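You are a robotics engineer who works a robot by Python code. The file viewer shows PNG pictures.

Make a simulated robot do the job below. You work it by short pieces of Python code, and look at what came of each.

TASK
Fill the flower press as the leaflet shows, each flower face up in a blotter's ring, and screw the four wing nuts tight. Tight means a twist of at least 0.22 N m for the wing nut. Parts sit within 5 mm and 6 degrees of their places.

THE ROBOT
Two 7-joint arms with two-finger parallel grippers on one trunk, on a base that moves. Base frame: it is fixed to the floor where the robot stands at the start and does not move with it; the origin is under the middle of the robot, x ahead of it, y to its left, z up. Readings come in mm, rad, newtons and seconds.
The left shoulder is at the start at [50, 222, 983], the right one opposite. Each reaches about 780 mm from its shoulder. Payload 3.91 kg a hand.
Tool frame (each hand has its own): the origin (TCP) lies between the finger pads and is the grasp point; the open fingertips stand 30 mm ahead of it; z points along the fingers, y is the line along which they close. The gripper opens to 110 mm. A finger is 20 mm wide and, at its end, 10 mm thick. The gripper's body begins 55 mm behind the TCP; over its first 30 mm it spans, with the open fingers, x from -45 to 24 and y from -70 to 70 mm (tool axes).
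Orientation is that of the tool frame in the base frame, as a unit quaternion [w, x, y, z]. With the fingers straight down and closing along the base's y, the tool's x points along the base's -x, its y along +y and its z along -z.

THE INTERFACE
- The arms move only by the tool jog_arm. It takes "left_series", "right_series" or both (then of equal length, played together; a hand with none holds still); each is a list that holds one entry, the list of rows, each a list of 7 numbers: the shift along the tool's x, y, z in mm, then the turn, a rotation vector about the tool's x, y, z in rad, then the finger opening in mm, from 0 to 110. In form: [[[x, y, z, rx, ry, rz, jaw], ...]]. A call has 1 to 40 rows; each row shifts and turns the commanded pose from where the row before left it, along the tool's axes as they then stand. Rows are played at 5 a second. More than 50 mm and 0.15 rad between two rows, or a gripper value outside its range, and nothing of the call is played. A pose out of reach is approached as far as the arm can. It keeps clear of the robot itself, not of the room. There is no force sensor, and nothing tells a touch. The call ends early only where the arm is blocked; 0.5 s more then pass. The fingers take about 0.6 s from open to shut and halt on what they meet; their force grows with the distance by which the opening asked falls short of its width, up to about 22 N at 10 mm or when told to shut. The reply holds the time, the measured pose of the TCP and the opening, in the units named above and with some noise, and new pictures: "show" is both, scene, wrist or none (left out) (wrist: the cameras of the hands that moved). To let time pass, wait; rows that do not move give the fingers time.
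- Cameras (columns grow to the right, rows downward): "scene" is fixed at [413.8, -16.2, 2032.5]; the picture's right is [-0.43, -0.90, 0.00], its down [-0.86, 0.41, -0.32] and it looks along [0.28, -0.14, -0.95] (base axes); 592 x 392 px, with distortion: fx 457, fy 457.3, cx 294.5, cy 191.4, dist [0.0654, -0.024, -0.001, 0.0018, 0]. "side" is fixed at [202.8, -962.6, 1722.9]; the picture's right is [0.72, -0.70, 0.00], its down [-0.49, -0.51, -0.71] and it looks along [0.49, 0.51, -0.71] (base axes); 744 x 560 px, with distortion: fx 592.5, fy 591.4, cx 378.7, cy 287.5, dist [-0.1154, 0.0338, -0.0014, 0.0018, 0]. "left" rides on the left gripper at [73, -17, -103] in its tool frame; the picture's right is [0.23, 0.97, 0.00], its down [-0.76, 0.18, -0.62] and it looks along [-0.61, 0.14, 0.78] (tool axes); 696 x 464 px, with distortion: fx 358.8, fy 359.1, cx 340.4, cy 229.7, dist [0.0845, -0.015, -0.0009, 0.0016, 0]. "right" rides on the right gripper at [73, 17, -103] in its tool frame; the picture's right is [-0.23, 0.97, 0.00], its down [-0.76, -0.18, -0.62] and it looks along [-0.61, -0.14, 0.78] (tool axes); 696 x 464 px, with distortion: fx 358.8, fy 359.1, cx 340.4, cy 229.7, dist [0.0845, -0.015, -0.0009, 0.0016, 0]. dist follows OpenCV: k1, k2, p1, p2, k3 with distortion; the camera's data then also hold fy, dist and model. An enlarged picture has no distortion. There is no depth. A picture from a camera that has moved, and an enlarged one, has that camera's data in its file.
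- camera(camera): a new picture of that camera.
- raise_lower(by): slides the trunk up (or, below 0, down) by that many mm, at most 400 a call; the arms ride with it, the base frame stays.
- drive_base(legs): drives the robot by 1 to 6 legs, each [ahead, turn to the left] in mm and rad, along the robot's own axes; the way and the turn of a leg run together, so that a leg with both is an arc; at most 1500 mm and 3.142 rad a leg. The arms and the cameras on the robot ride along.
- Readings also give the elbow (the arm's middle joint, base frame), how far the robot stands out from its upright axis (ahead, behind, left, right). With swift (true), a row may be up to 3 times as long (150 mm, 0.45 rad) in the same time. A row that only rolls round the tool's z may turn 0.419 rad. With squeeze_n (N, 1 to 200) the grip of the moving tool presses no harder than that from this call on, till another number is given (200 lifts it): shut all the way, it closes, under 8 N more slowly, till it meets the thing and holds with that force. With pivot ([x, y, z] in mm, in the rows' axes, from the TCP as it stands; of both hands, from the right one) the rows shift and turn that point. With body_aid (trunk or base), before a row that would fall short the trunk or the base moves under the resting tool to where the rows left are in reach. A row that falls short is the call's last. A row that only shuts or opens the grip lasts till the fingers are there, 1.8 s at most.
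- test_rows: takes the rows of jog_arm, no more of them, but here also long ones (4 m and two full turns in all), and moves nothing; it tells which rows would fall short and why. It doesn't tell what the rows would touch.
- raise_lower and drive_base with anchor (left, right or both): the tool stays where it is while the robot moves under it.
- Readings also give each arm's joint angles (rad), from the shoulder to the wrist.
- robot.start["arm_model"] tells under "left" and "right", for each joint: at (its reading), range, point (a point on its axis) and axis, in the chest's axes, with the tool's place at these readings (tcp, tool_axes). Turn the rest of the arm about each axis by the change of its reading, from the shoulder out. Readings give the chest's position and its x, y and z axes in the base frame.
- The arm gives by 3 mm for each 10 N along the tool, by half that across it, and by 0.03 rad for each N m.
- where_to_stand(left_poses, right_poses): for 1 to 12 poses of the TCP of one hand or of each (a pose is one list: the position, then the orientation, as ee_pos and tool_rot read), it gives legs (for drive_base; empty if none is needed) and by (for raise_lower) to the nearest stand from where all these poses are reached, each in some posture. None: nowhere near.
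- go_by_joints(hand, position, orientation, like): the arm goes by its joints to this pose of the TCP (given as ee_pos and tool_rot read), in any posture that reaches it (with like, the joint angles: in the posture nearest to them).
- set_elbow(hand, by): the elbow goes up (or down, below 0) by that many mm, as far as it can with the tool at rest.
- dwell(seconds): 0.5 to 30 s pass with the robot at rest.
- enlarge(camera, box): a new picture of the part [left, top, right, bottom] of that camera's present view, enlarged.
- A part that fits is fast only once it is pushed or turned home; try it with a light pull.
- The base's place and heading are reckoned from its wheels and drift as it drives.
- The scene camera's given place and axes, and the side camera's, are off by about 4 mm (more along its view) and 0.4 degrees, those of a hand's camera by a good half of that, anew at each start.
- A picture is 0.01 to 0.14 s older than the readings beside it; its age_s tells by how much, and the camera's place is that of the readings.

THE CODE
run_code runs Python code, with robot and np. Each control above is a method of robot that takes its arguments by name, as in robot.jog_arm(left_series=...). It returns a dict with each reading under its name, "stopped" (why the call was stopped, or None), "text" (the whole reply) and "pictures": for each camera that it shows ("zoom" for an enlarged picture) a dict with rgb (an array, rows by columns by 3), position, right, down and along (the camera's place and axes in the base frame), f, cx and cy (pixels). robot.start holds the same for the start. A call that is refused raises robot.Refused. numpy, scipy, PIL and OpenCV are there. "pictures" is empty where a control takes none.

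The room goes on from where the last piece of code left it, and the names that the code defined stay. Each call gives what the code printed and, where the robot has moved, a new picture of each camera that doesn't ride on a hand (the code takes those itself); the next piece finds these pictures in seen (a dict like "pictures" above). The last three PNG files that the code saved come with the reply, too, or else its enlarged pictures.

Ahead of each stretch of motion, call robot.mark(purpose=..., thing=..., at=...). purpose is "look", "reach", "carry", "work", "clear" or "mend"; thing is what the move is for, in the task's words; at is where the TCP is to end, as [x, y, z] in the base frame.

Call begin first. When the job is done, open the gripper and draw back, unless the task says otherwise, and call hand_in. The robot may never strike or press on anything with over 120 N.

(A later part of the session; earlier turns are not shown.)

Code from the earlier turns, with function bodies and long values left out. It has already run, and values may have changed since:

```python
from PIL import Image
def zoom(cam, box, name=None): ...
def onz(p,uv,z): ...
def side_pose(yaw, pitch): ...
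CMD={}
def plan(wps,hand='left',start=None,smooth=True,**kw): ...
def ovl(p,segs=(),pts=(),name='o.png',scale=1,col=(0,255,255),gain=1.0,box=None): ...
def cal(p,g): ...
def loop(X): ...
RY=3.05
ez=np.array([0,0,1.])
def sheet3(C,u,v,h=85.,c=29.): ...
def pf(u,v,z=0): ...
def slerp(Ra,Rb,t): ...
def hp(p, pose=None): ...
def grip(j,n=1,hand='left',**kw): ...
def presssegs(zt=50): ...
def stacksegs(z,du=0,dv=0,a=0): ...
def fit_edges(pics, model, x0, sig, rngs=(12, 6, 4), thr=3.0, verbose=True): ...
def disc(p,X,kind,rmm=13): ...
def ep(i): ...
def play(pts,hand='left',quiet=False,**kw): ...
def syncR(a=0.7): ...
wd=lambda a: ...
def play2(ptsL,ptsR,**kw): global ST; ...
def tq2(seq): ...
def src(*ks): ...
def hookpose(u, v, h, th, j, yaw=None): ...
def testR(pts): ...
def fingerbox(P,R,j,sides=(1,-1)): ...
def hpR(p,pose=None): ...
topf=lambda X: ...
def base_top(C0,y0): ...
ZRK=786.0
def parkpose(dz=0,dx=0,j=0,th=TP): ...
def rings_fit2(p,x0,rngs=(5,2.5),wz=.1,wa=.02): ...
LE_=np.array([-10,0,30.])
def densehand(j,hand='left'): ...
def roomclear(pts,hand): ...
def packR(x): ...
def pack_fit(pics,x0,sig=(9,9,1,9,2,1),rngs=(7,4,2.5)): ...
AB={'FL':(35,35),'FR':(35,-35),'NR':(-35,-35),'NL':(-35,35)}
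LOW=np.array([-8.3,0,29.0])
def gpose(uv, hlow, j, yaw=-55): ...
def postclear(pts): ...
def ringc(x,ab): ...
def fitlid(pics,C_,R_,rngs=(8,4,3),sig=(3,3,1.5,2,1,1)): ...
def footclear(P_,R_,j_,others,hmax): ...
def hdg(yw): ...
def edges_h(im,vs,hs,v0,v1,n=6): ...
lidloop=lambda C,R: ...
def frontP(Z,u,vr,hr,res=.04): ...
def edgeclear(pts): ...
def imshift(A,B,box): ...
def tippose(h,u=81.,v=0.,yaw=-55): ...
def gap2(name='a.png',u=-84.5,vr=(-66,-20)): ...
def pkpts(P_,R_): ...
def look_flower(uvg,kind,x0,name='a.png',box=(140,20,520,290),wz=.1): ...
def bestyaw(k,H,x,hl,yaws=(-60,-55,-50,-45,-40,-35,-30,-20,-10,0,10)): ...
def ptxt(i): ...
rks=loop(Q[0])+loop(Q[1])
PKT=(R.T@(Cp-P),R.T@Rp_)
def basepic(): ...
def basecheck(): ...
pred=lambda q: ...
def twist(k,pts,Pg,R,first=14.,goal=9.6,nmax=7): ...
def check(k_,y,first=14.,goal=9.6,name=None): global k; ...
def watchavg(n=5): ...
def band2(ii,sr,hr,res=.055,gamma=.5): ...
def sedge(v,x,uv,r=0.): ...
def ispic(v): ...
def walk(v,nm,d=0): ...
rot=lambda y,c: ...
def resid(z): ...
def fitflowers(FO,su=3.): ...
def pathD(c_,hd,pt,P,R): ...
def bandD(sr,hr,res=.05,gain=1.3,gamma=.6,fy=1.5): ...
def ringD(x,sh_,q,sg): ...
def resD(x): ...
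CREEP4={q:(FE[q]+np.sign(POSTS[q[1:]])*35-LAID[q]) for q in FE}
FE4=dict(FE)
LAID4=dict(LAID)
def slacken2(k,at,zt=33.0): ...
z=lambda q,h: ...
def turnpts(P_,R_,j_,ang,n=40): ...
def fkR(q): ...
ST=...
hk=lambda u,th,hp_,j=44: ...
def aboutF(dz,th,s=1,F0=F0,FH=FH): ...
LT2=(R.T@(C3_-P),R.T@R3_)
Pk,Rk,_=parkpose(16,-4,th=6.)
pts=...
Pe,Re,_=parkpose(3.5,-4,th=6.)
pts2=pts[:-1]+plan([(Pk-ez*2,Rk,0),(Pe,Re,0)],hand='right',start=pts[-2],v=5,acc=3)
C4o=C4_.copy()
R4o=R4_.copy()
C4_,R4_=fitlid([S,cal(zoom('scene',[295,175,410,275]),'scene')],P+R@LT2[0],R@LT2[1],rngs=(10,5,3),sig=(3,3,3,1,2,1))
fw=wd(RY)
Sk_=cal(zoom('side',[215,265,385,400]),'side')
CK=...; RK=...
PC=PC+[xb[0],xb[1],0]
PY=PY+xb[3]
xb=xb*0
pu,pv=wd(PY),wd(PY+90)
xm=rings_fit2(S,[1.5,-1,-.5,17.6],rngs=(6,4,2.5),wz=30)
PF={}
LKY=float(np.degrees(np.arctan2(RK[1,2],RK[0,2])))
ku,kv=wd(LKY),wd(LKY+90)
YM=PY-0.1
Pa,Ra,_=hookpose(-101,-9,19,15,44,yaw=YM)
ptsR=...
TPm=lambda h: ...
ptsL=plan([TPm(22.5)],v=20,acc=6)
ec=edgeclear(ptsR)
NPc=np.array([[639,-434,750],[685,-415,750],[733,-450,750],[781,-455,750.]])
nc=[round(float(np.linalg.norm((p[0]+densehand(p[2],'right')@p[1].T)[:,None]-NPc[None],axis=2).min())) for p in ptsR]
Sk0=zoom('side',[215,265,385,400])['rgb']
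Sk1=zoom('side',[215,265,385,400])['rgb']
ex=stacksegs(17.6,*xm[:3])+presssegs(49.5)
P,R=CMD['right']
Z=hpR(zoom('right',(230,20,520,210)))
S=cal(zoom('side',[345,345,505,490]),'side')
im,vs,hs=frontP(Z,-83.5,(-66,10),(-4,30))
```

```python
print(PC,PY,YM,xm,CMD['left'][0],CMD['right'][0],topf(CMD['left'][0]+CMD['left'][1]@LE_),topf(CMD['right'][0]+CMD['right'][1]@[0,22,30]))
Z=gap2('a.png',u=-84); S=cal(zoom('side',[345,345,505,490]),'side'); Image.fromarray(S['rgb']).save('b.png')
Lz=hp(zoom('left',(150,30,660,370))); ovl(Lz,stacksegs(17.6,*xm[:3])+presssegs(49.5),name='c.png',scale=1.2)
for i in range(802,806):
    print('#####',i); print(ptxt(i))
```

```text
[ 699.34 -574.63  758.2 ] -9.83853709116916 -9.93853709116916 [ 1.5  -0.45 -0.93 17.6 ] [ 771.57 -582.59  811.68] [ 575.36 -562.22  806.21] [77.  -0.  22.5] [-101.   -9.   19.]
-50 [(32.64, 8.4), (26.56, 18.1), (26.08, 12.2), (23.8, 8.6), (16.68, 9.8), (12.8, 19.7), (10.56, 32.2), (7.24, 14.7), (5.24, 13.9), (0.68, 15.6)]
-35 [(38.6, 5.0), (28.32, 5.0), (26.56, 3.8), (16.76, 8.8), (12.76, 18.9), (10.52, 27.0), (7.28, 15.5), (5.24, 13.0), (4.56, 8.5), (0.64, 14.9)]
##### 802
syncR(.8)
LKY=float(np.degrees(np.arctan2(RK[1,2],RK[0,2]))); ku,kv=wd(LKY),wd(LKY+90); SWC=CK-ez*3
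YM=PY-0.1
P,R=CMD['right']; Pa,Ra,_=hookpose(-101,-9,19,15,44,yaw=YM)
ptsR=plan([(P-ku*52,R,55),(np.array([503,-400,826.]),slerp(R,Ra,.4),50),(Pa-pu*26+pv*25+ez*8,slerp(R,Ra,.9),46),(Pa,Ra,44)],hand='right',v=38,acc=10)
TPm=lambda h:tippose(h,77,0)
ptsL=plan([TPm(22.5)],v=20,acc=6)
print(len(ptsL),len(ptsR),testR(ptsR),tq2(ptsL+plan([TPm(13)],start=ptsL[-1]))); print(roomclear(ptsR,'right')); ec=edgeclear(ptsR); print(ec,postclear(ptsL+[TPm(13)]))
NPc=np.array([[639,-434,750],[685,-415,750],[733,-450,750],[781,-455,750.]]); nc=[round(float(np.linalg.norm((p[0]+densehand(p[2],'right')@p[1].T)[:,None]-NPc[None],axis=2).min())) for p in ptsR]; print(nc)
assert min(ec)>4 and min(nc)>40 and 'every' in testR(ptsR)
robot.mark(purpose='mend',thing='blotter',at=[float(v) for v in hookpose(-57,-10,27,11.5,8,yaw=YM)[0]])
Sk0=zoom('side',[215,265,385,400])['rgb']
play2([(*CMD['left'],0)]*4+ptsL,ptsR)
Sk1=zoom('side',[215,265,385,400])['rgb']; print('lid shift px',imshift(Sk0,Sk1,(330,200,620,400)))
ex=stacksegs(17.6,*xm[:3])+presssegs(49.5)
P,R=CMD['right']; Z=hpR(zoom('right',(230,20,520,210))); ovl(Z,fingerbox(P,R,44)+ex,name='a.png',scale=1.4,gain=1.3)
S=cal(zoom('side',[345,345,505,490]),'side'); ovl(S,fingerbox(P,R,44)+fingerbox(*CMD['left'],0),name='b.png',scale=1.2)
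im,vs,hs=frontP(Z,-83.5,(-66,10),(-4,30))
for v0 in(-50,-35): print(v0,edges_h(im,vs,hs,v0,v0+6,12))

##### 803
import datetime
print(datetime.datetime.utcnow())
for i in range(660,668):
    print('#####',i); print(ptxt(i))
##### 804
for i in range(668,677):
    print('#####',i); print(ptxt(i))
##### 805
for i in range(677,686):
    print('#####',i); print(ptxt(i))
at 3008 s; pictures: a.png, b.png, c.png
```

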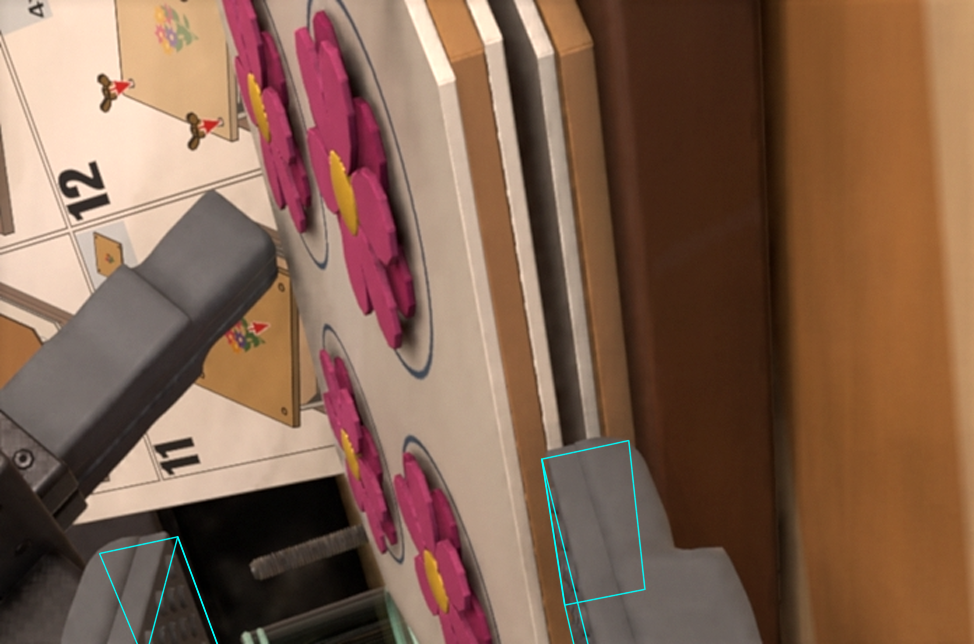

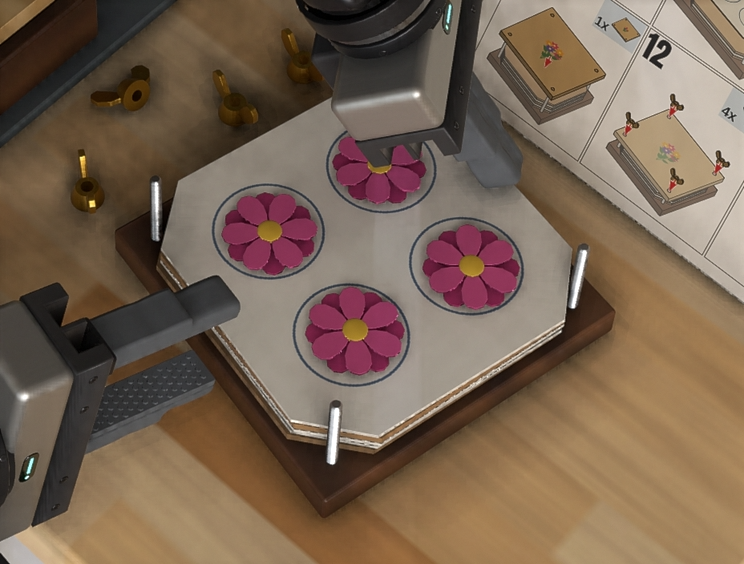

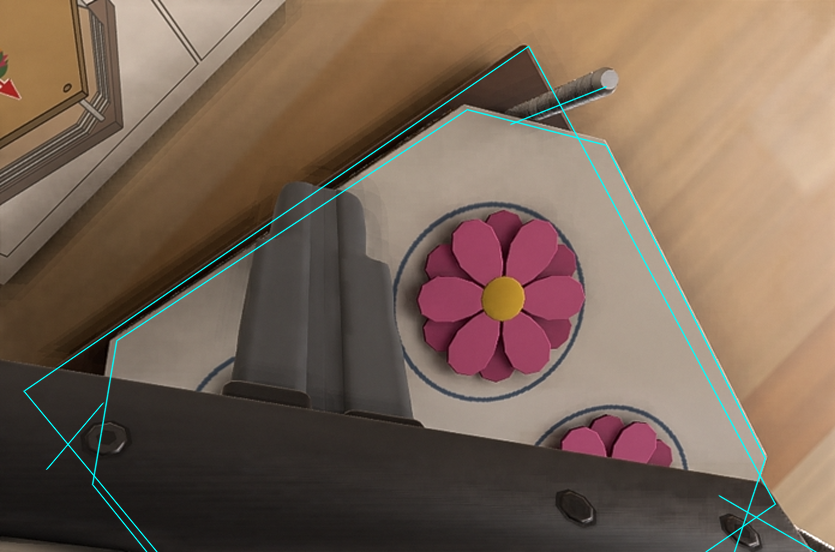

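```python
BP0=basepic()
play([TPm(h) for h in(20.8,19.3,18.2,17.3,16.6,16.0,15.5,15.1)])
Z=gap2(u=-83.5); basecheck(); S=cal(zoom('side',[345,345,505,490]),'side'); Image.fromarray(S['rgb']).save('b.png')
```

```text
t=3010.4 P [ 771.6 -582.8  806.1] dP [ 0.03 -0.21  1.82] dR [ 0.07  0.13 -0.27] jaw 0.0 q [ 1.16  0.54 -1.1   1.02  0.9  -1.12 -2.63] elb [ 654. -224.  976.] chest z 1072.5
-50 [(38.44, 10.6), (35.88, 28.4), (35.0, 30.6), (30.88, 9.2), (27.0, 16.7), (24.72, 46.2), (18.08, 13.2), (16.72, 9.6), (5.84, 12.8), (1.24, 15.6)]
-35 [(30.68, 8.9), (26.76, 15.8), (24.48, 32.7), (20.6, 12.8), (19.0, 16.4), (17.92, 14.0), (17.56, 8.6), (7.8, 10.5), (5.84, 13.1), (1.2, 14.8)]
base shift px (np.int64(0), np.int64(0), 0.97)
at 3011 s; pictures: scene, side, a.png, b.png
```

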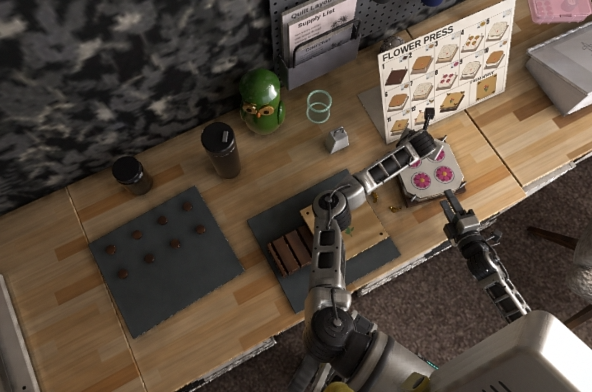

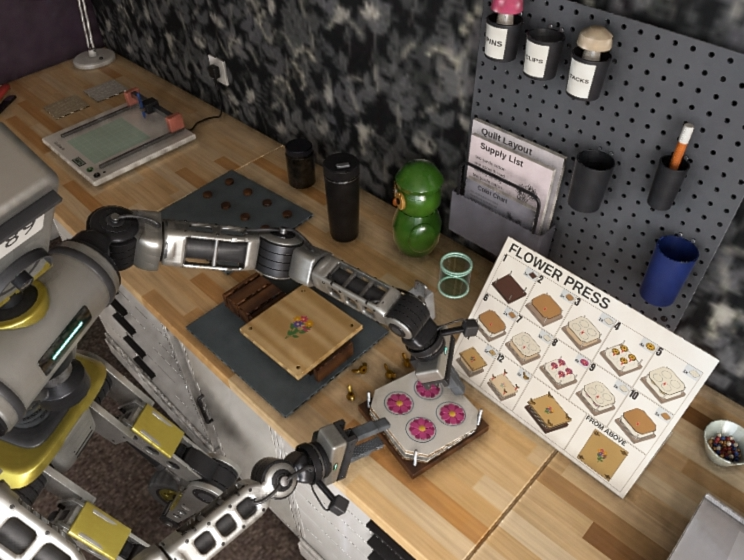

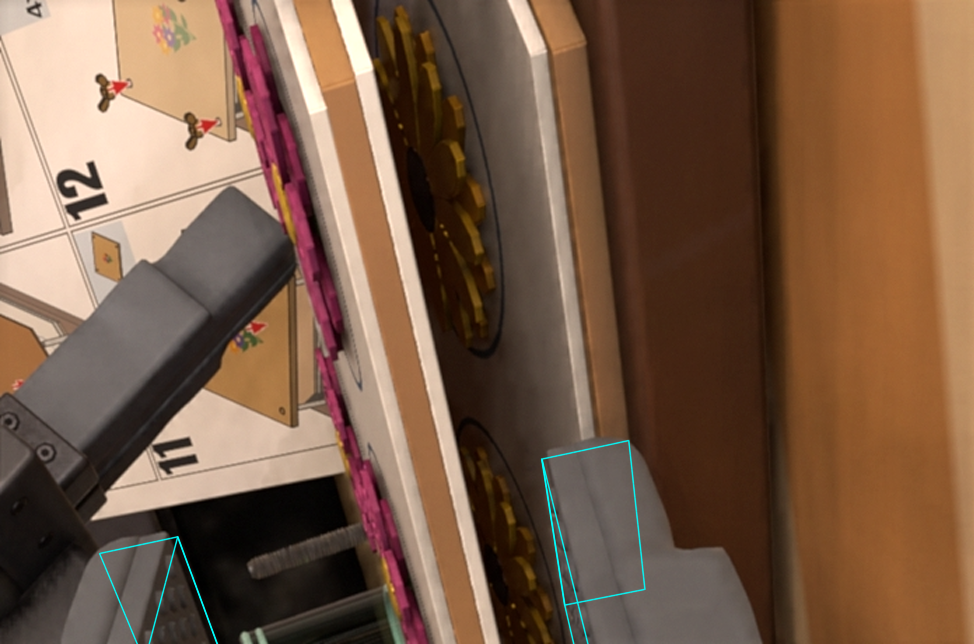

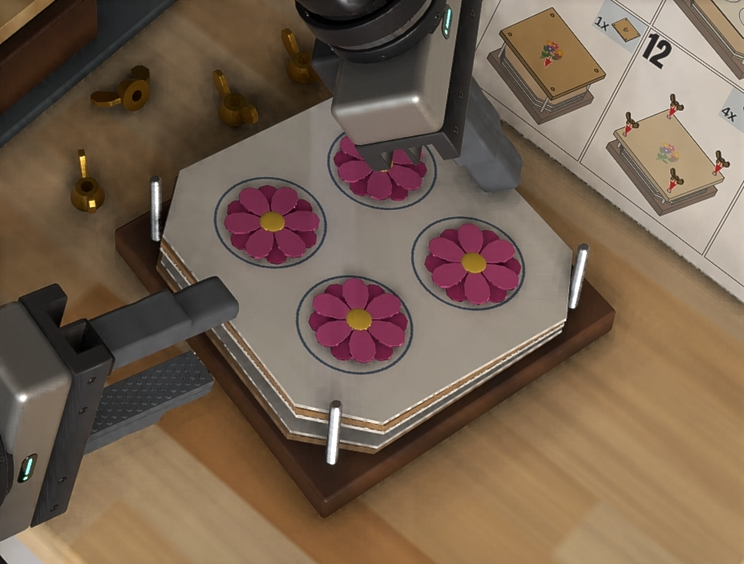

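```python
HM=lambda u,h,th,j=44,v=-10:hookpose(u,v,h,th,j,yaw=YM)
P,R=CMD['right']; CMD['right']=(P-ez*1.3,R)
ptsR=[HM(-99.5,18.2,15.4,v=-9.3),HM(-96.5,18.8,16,v=-9.7),HM(-93,19.1,16.6),HM(-89.5,19.2,17),HM(-86,19.2,17.3),HM(-83,19.2,17.4),HM(-80.5,19.1,17.5),HM(-78.5,19.1,17.5)]
print(edgeclear(ptsR)); play(ptsR,'right'); s=basecheck()
Z=gap2('a.png',u=-83); S=cal(zoom('side',[345,345,505,490]),'side'); Image.fromarray(S['rgb']).save('b.png')
```

```text
[12.7, 14.3, 15.6, 16.3, 16.8, 17.0, 17.1, 17.1]
t=3012.5 P [ 597.2 -565.9  809.8] dP [-1.42  1.37  2.5 ] dR [-0.11 -0.35  0.03] jaw 44.2 q [ 0.93  0.15 -1.34  1.28  0.17 -0.31 -0.77] elb [ 132. -536.  898.] chest z 1072.5
base shift px (np.int64(0), np.int64(0), 0.97)
-50 [(37.04, 28.5), (36.52, 14.1), (30.12, 10.4), (26.16, 19.2), (23.88, 46.6), (16.08, 10.5), (15.72, 11.4), (7.08, 10.3), (5.12, 16.2), (0.24, 18.5)]
-35 [(41.48, 12.9), (41.0, 16.5), (30.0, 10.7), (25.96, 17.8), (23.64, 38.5), (20.76, 11.9), (7.16, 12.0), (5.2, 15.0), (4.28, 10.5), (0.28, 17.8)]
at 3013 s; pictures: scene, side, a.png, b.png
```

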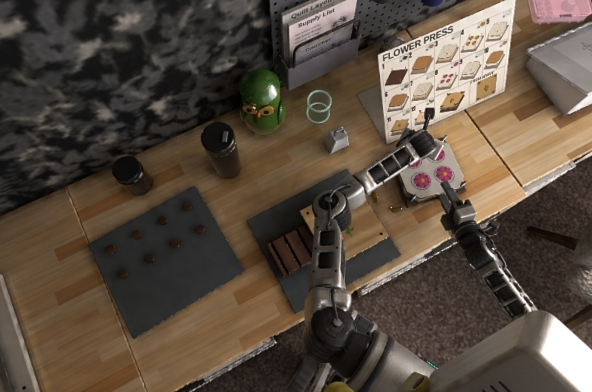

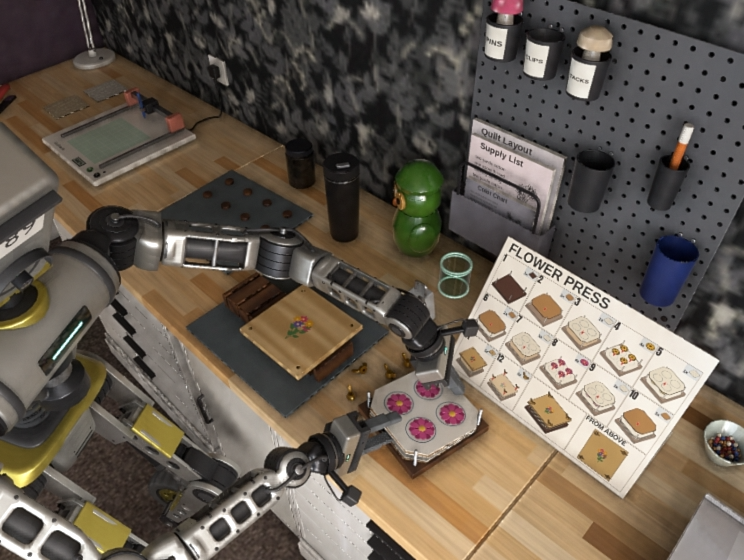

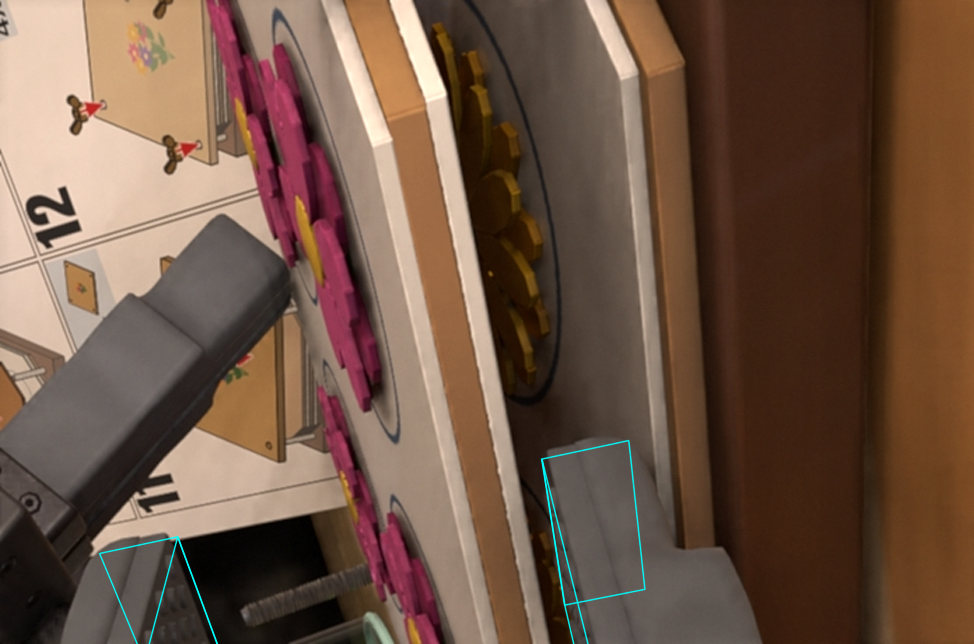

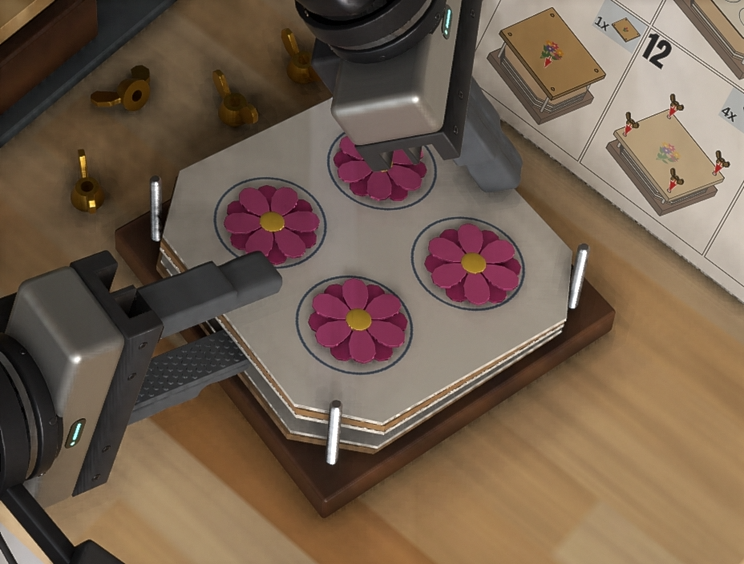

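```python
pts=plan([HM(-75,21.2,17),HM(-68.5,25.9,15,v=-10.5),HM(-57,28.2,12,v=-11)],hand='right',v=4,acc=3,w=0.03); print(edgeclear(pts))
play(pts,'right'); basecheck()
Z=gap2(u=-82.5); S=cal(zoom('side',[345,345,505,490]),'side'); ovl(S,presssegs(49.5)[:4],name='b.png',scale=1.2)
```

```text
[18.0, 19.2, 19.8, 18.9, 18.0, 17.1]
t=3014.2 P [ 616.7 -570.9  816.6] dP [-0.2   0.55  2.44] dR [0.12 0.09 0.01] jaw 44.8 q [ 0.89  0.07 -1.25  1.17  0.08 -0.2  -0.78] elb [ 149. -514.  891.] chest z 1072.5
base shift px (np.int64(0), np.int64(0), 0.97)
-50 [(44.6, 12.1), (43.6, 35.1), (42.44, 47.3), (41.76, 14.6), (35.92, 21.7), (33.68, 55.0), (17.4, 11.9), (17.04, 12.4), (5.64, 30.2), (-0.32, 19.5)]
-35 [(44.32, 14.2), (43.84, 12.4), (42.88, 34.3), (39.76, 11.0), (35.84, 20.3), (33.64, 29.8), (7.8, 11.5), (5.68, 30.9), (3.72, 13.9), (-0.28, 18.1)]
at 3014 s; pictures: scene, side, a.png, b.png
```

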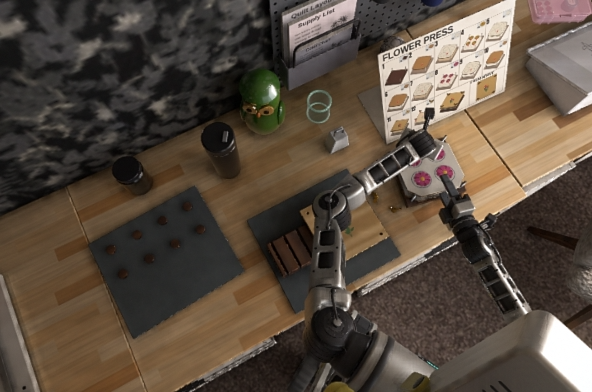

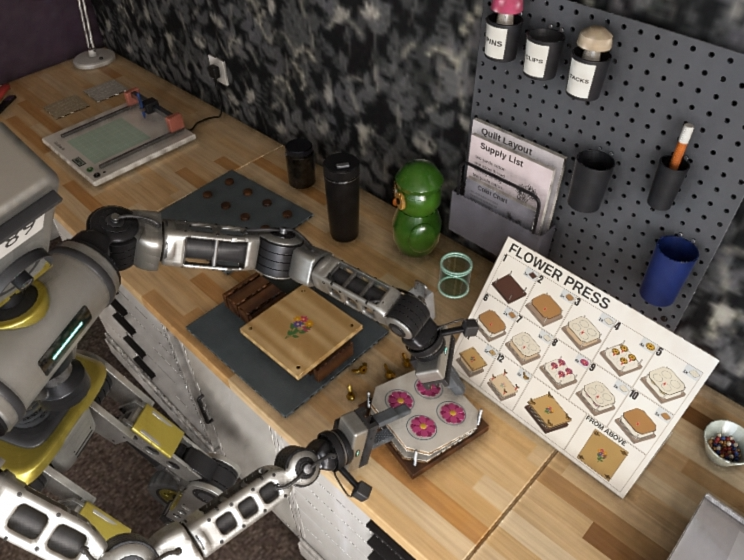

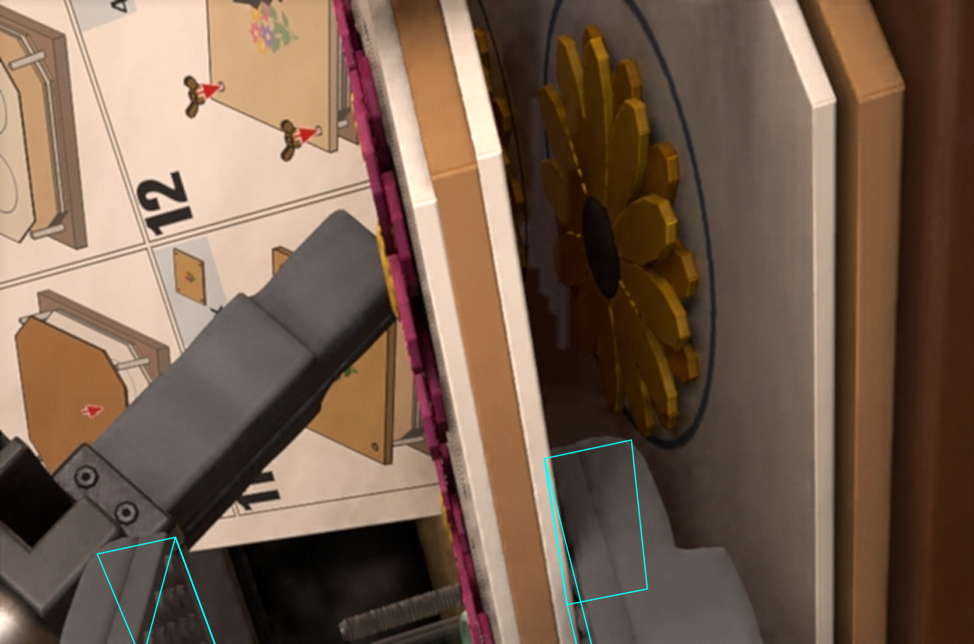

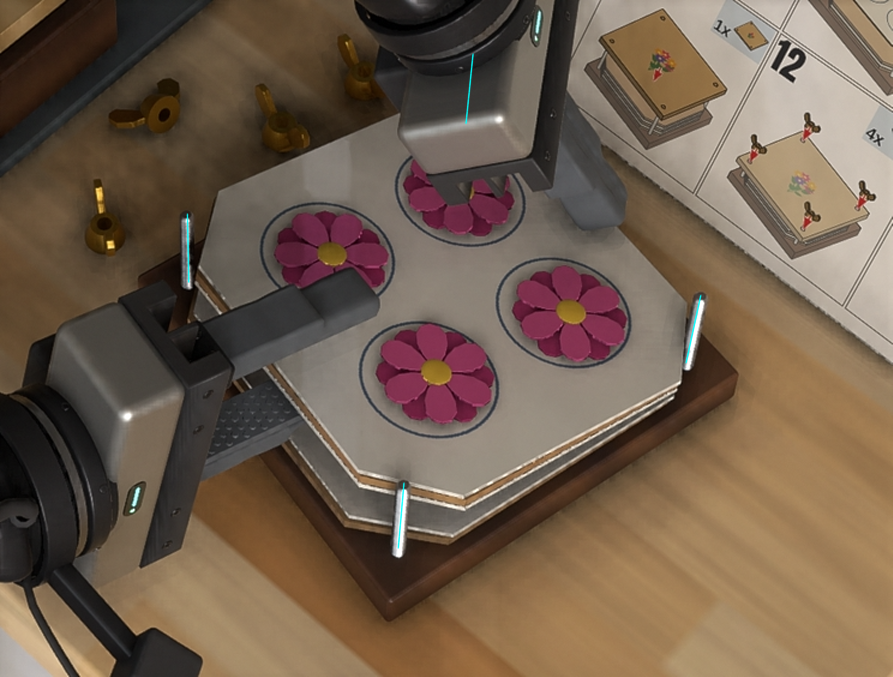

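```python
P,R=CMD['left']; ptsL=plan([(P+ez*30,R,10),(np.array([757.,-541,915]),R,58)],v=25,acc=6)
P,R=CMD['right']; HP=lambda h,j,th=11.5:HM(-56.8,h,th,j,v=-11)
ptsR=[(P,R,44),(P,R,44),HP(29.8,38,11.9),HP(31.4,31,11.8),HP(33,24,11.7),HP(34.4,18,11.6),HP(35.2,13),HP(35.4,10),(*HP(35.4,8)[:2],0)]
print(len(ptsL),tq2(ptsL),testR(ptsR),edgeclear([(p[0],p[1],max(p[2],7)) for p in ptsR]))
r=play2(ptsL,ptsR,squeeze_n=10); r=grip(0,1,'right'); basecheck()
Z=gap2(u=-82.5); S=cal(zoom('side',[345,335,505,490]),'side'); Cc=cal(zoom('scene',[385,120,495,215]),'scene')
xp=pack_fit([S,Cc],[5,0,31,0,11.5,0],sig=(9,9,2,9,2,1),rngs=(6,4,2.5)); Cp,Rp_=pf(*xp[:3]),packR(xp)
ovl(S,loop(sheet3(Cp,Rp_[:,0],Rp_[:,1]))+presssegs(49.5)[:4],name='b.png',scale=1.3)
P,R=CMD['right']; print('pack top centre in tool',R.T@(Cp-P),'old',PKT[0])
```

```text
9 every row is in reach every row is in reach [17.1, 17.1, 15.6, 13.6, 11.6, 9.9, 8.1, 6.9, 5.9]
left 3016.6 [ 758.  -541.4  915.9] [ 1.  -0.4  0.9] [-0.02 -0.03  0.23] 58.2 [1.288, 0.731, -1.077, 1.368, 0.997, -1.384, -2.529]
right 3016.6 [ 613.2 -570.1  803.4] [-0.13  0.73 -0.1 ] [-0.08 -0.08  0.03] 7.5 [0.843, 0.073, -1.22, 1.154, 0.035, -0.173, -0.787]
t=3016.9 P [ 612.9 -570.7  804.3] dP [-0.43  0.13  0.8 ] dR [-0.13  0.09 -0.02] jaw 7.5 q [ 0.85  0.07 -1.22  1.16  0.04 -0.17 -0.79] elb [ 145. -510.  881.] chest z 1071.6
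base shift px (np.int64(0), np.int64(0), 0.96)
-50 [(46.6, 13.2), (43.04, 18.2), (41.0, 15.2), (20.4, 11.7), (13.56, 10.9), (13.2, 11.8), (5.68, 10.2), (3.72, 17.2), (2.92, 10.0), (-1.08, 21.1)]
-35 [(48.48, 23.2), (46.64, 12.1), (43.04, 17.1), (41.04, 16.1), (27.52, 10.7), (16.92, 9.2), (5.8, 10.3), (3.84, 15.7), (3.0, 10.6), (-0.96, 16.3)]
pack [ 3.83 -0.63 30.82 -0.51 11.75  0.5 ] [151, 146] 0.26
pack top centre in tool [-10.48  -3.6   90.31] old [-8.59 -2.54 89.74]
at 3019 s; pictures: scene, side, a.png, b.png
```

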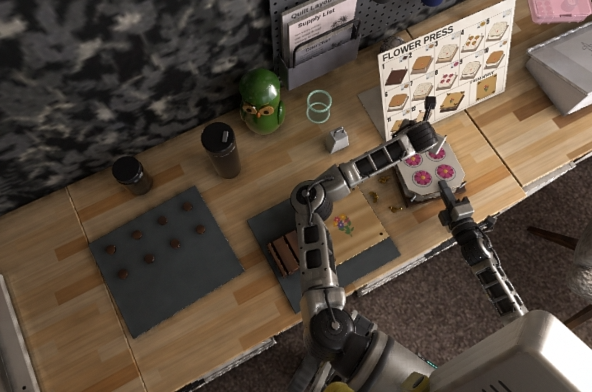

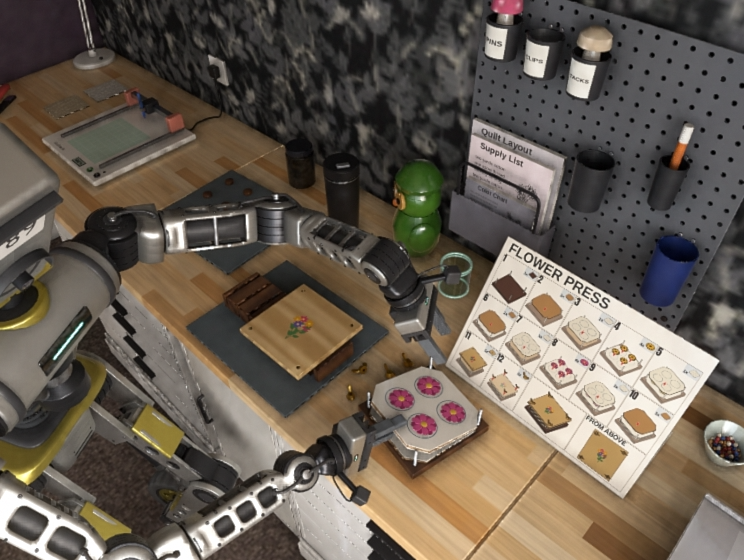

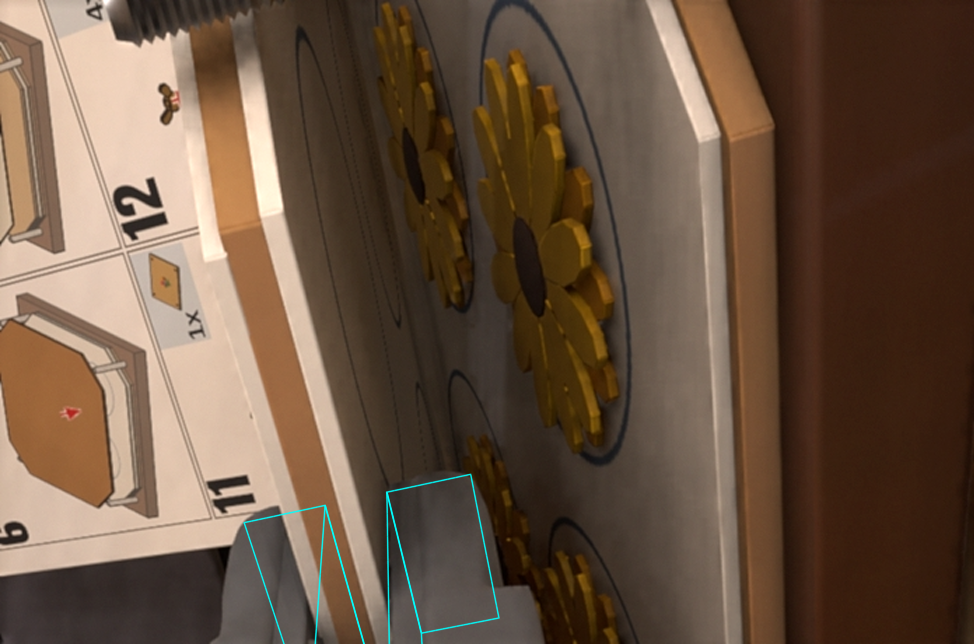

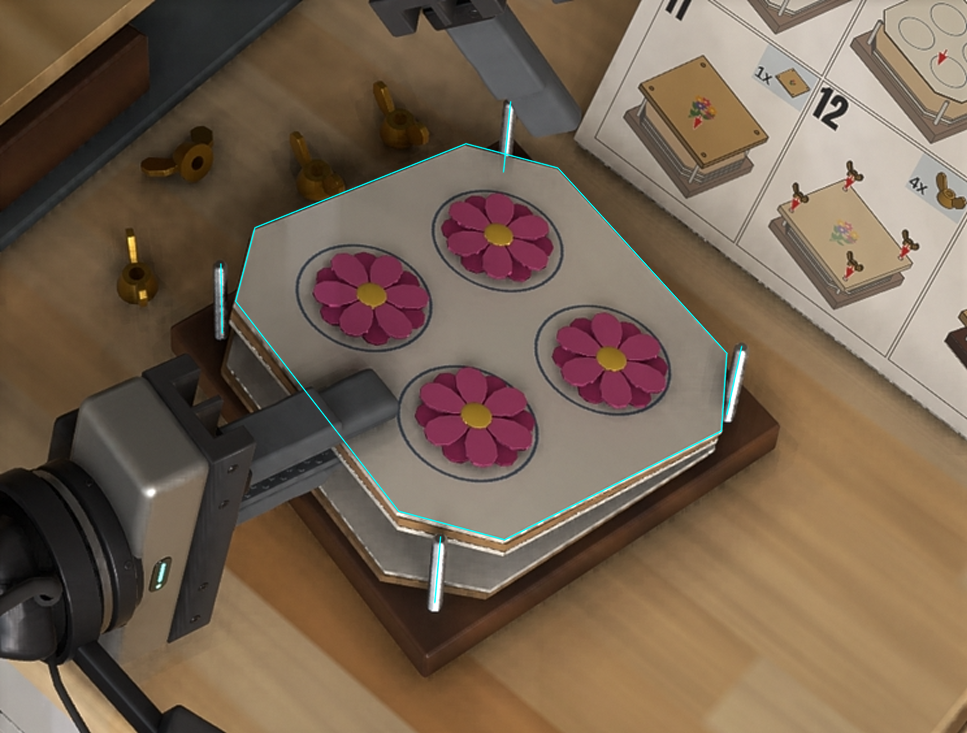

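```python
P,R=CMD['right']; PKT=(R.T@(Cp-P),R.T@Rp_); GP0=(P.copy(),R.copy()); FHm=np.array([0,0,160.]); F0m=P+R@FHm
def aboutM(dz,th,du=0): R_=side_pose(YM,th); return F0m+ez*dz+pu*du-R_@FHm,R_,0
pts=plan([aboutM(13,10.5,-0.6),aboutM(33,6,-0.6),aboutM(58,1,-0.4)],hand='right',v=5,acc=2.5,w=0.025)
Rh=side_pose(-28,0.5); Ph=np.array([524.,-748,828])
P1,R1,_=pts[-1]
pts2=plan([(P1+ez*8+[-12,-30,0],slerp(R1,Rh,.15),0),(Ph,Rh,0)],hand='right',start=pts[-1],v=20,acc=4,w=0.06)
print(len(pts),len(pts2),testR(pts+pts2),P1,edgeclear([(p[0],p[1],7) for p in pts+pts2]))
cen=[topf(p[0]+p[1]@PKT[0]).round(1).tolist() for p in pts[::3]]; print('centre',cen)
lo=[round(float(pkpts(*p[:2])[:,2].min()-PC[2]-49.5),1) for p in pts[-3:]+pts2]; print('under side over post tops',lo)
HL_=CMD['left'][0]+densehand(58)@CMD['left'][1].T; dl=[round(float(np.linalg.norm((pkpts(*p[:2])+ez*12)[:,None]-HL_[None],axis=2).min())) for p in pts[-3:]+pts2]; print('to left hand',dl)
assert min(dl)>20 and all(-1.5<c[0]<4 for c in cen)
robot.mark(purpose='mend',thing='blotter',at=[float(v) for v in Ph])
r=play(pts,'right'); s=basecheck(); zoom('side',[345,335,505,490],'a.png')
```

```text
10 15 every row is in reach [ 609.79 -570.21  832.39] [8.1, 12.2, 15.6, 16.6, 16.9, 17.6, 19.0, 20.6, 22.3, 23.4, 24.4, 26.7, 29.7, 31.3, 31.2, 31.0, 30.6, 29.9, 28.7, 26.9, 24.8, 22.6, 21.4, 21.0, 21.0]
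centre [[3.6, -0.6, 33.6], [2.4, -0.6, 49.3], [1.7, -0.6, 63.0], [1.4, -0.6, 76.2]]
under side over post tops [5.1, 12.2, 16.0, 17.1, 19.4, 22.6, 24.3, 24.4, 24.4, 24.2, 23.6, 22.6, 21.1, 19.1, 17.1, 15.2, 13.9, 13.1]
to left hand [55, 49, 46, 45, 43, 40, 38, 38, 39, 49, 66, 83, 103, 122, 138, 150, 158, 162]
t=3023.3 P [ 608.3 -570.7  833.8] dP [-1.49 -0.49  1.41] dR [-0.02  0.09  0.13] jaw 7.5 q [ 0.71  0.04 -1.02  1.19 -0.12 -0.04 -0.85] elb [ 138. -484.  852.] chest z 1071.6
base shift px (np.int64(0), np.int64(0), 0.96)
at 3024 s; pictures: scene, side, a.png
```

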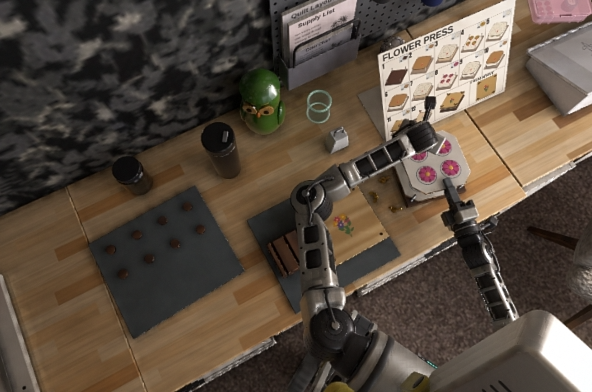

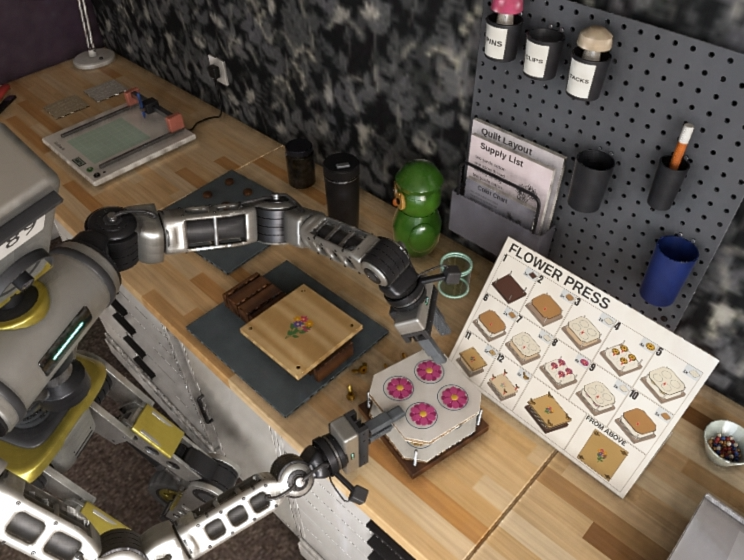

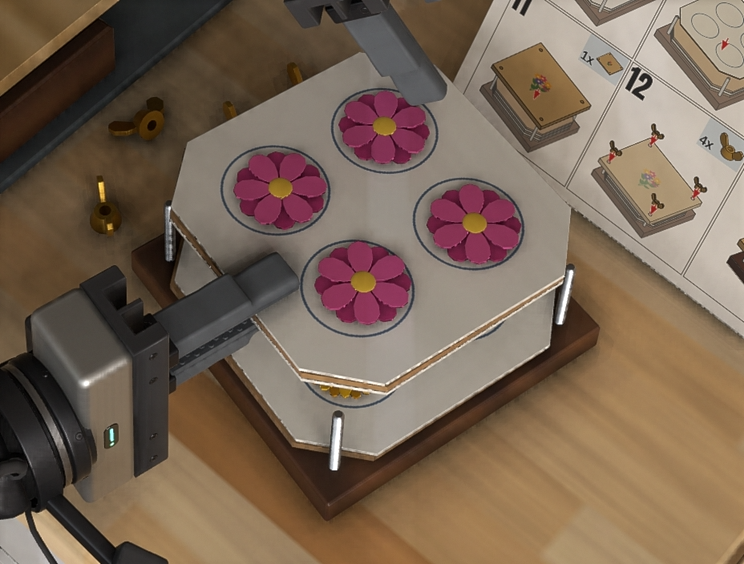

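```python
r=play(pts2,'right')
S=cal(zoom('side',[345,350,505,495]),'side')
xb=fit_edges([S],base_top(PC,PY),[0,0,0,0],(3,3,.01,1.5),rngs=(6,4,3)); print(xb)
x1=rings_fit2(S,[1.8,1,-.8,6],rngs=(6,4,2.5),wz=30)
ovl(S,stacksegs(6,*x1[:3])+presssegs(49.5),name='a.png',scale=1.4)
YF={}
for k in AB:
    X=pf(*ringc(x1,AB[k]),6+3.7); uv2,r_=disc(S,X,'y',rmm=15); YF[k]=topf(onz(S,uv2,X[2]))[:2]; print(k,'off nominal',(YF[k]-AB[k]).round(2),'from ring',(YF[k]-ringc(x1,AB[k])).round(2),r_)
Lz=hp(zoom('left',[240,50,580,300])); xl=rings_fit2(Lz,x1,wz=1,wa=.3); ovl(Lz,stacksegs(6,*x1[:3])+presssegs(49.5),name='b.png',scale=1.3)
print(LAID4,FE4,CREEP4)
```

```text
t=3029.0 P [ 522.7 -749.   829. ] dP [-1.3 -1.   1. ] dR [0.   0.27 0.16] jaw 7.5 q [ 0.73  0.15 -0.75  1.01 -0.16  0.04 -0.85] elb [ 111. -509.  862.] chest z 1071.6
fit [-0.3  -1.75 -0.    0.  ] n [46] med 0.11
[-0.3  -1.75 -0.    0.  ]
rings [ 1.9   0.42 -0.68  6.  ] 217 0.1
FL off nominal [11.03  0.94] from ring [8.72 0.94] 8.951043341505287
FR off nominal [-3.52  1.46] from ring [-5.01  1.45] 5.835017062342364
NR off nominal [-0.28  1.74] from ring [-1.76  0.9 ] 5.895276095002104
NL off nominal [0.14 0.46] from ring [-2.18 -0.37] 5.729823680328136
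rings [ 1.54  1.36 -0.66  6.43] 150 0.07
{'yFL': array([38.07, 34.47]), 'yFR': array([ 36.78, -35.14]), 'yNR': array([-33.78, -33.25]), 'yNL': array([-33.57,  35.65]), 'pFL': array([36.87, 34.41]), 'pFR': array([ 35.36, -36.6 ]), 'pNR': array([-34.98, -35.2 ]), 'pNL': array([-36.23,  36.48])} {'yFL': array([-2.76,  1.54]), 'yNL': array([1.38, 1.19]), 'yNR': array([0.4 , 2.08]), 'yFR': array([2.07, 1.2 ]), 'pNL': array([-0.23,  0.2 ]), 'pNR': array([ 2.61, -0.77]), 'pFL': array([ 0.86, -1.33]), 'pFR': array([ 1.03, -4.25])} {'yFL': array([-5.83,  2.07]), 'yNL': array([-0.06,  0.53]), 'yNR': array([-0.81,  0.33]), 'yFR': array([0.28, 1.34]), 'pNL': array([ 1.  , -1.28]), 'pNR': array([ 2.59, -0.57]), 'pFL': array([-1.02, -0.74]), 'pFR': array([ 0.67, -2.65])}
at 3031 s; pictures: scene, side, a.png, b.png
```

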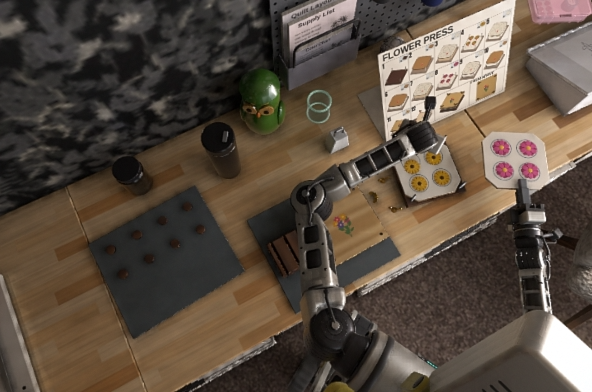

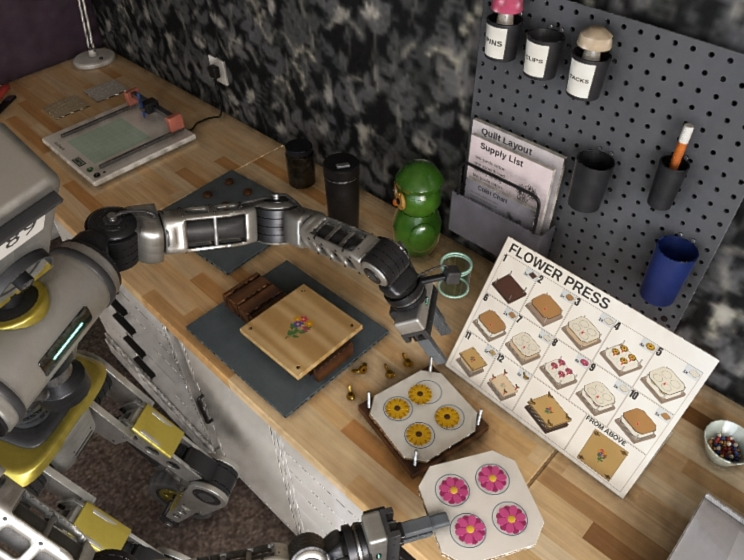

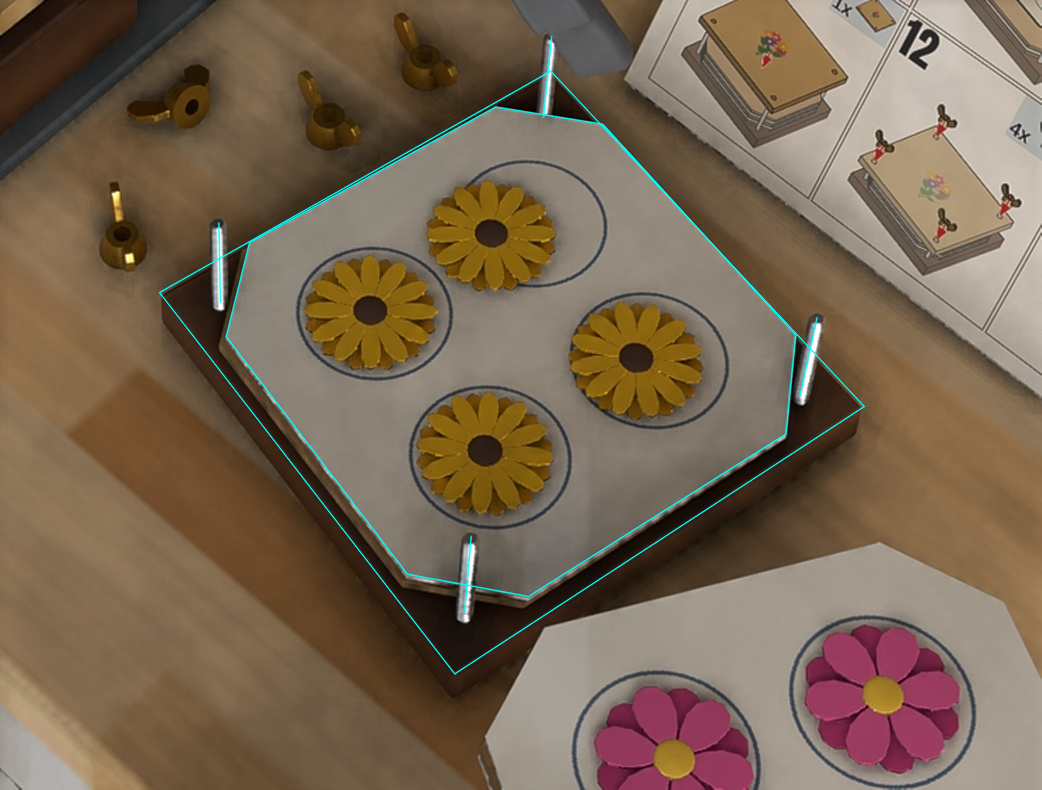

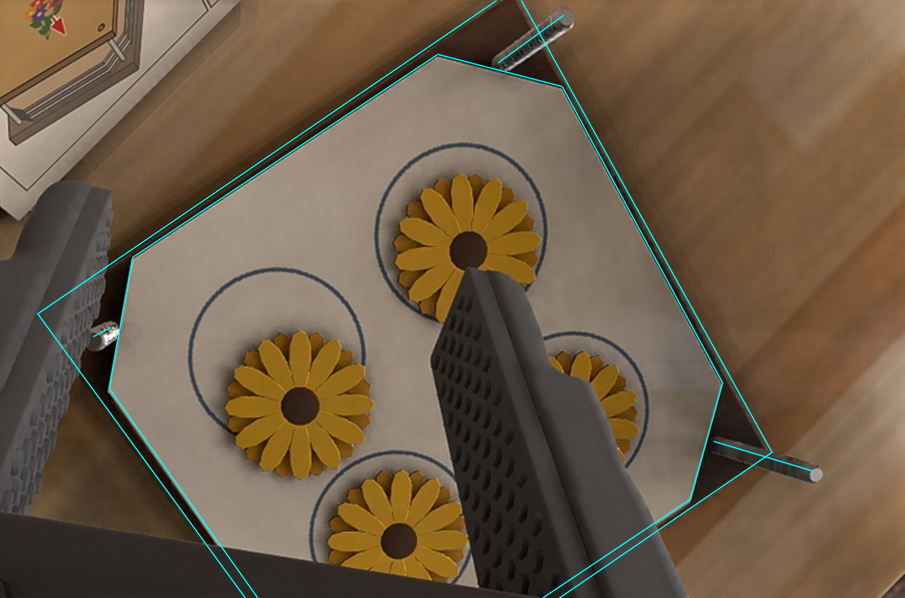

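```python
X=onz(S,(np.array([490,233])+.5)/1.4-.5,PC[2]+6+3.7); uv2,r_=disc(S,X,'y'); YF['FL']=topf(onz(S,uv2,X[2]))[:2]; print(YF['FL']-ringc(x1,AB['FL']),r_)
for k in ('FL','FR','NL'):
    X=pf(*YF[k],xl[3]+3.7); uv2,r_=disc(Lz,X,'y'); print(k,'left cam, from ring',topf(onz(Lz,uv2,X[2]))[:2]-ringc(xl,AB[k]),r_)
o=bestyaw('FL',YF,x1,7.6,yaws=(-70,-60,-50,-45,-40,-35,-30,-20))
for yw in(-50,-40,-30):
    Pt,Rt,_=gpose(np.array(AB['FL'])+[4.4,-1.2]+hdg(yw),7.6,53,yw); print(yw,postclear([(Pt,Rt,53)]))
print(LOW,LE_); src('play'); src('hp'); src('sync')
```

```text
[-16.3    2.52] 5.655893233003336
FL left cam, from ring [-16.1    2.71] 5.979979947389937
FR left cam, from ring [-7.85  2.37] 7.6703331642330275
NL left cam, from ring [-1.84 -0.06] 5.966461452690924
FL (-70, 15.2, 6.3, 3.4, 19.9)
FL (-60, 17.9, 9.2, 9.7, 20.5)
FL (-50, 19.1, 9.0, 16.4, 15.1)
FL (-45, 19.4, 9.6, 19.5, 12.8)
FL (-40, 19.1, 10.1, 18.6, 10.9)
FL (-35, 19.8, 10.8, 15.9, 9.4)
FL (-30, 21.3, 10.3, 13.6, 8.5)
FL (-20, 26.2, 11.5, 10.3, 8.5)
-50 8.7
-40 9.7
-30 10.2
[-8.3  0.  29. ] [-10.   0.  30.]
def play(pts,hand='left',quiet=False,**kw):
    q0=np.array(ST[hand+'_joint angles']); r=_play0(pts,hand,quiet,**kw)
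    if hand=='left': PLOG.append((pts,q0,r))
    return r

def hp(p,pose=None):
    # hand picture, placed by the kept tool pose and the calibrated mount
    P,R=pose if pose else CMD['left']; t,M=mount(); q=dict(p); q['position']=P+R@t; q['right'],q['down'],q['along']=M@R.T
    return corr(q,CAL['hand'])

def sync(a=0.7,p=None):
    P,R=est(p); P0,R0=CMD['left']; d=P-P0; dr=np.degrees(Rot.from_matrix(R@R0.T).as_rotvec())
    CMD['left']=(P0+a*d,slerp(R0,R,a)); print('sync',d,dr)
at 3031 s; pictures: none, as the robot has not moved
```

```python
off=np.array([-0.3,0.8]); xL=np.array([*(x1[:2]+off),-0.67,6.3]); yw=-42
P,R=CMD['left']; uv=YF['FL']+off+1.0*hdg(yw); Pg,Rg_,_=gpose(uv,8.6,57,yw)
ptsL=plan([(P+(Pg-P)*[.6,.6,.35],slerp(R,Rg_,.7),57),(Pg+ez*24,Rg_,57),(Pg,Rg_,57)],v=22,acc=5.5)
oth={q:YF[q]+off for q in YF}
print(len(ptsL),tq2(ptsL),postclear(ptsL),footclear(Pg,Rg_,57,oth,12)); assert postclear(ptsL)>6 and 'every' in tq2(ptsL)
robot.mark(purpose='mend',thing='yellow flower',at=[float(v) for v in Pg])
play(ptsL,squeeze_n=4); F,x2,r_=look_flower(uv,'y',xL); print('flower off the pads',F-uv,'tip over blotter',8.6-x2[3],'from ring',F-ringc(x2,AB['FL']))
S=cal(zoom('side',[345,350,505,495]),'side'); Image.fromarray(S['rgb']).save('b.png'); print(rings_fit2(S,x1,rngs=(2.8,2),wz=30))
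```

```text
9 every row is in reach 18.6 {'FL': 5.0, 'FR': 21.8, 'NR': 28.6, 'NL': 21.3}
t=3035.6 P [ 721.8 -537.8  798.6] dP [ 0.19 -1.61  0.82] dR [-0.07 -0.01  0.13] jaw 58.2 q [ 1.08  0.67 -1.17  1.42  0.74 -1.3  -2.12] elb [ 671. -186.  963.] chest z 1071.6
rings [ 2.29  1.19 -0.62  6.01] 106 0.05
flower off the pads [-0.04  0.72] tip over blotter 2.5944323942330723 from ring [-16.15   2.71]
rings [ 1.9   0.39 -0.69  6.  ] 225 0.09
[ 1.9   0.39 -0.69  6.  ]
at 3038 s; pictures: scene, side, a.png, b.png
```

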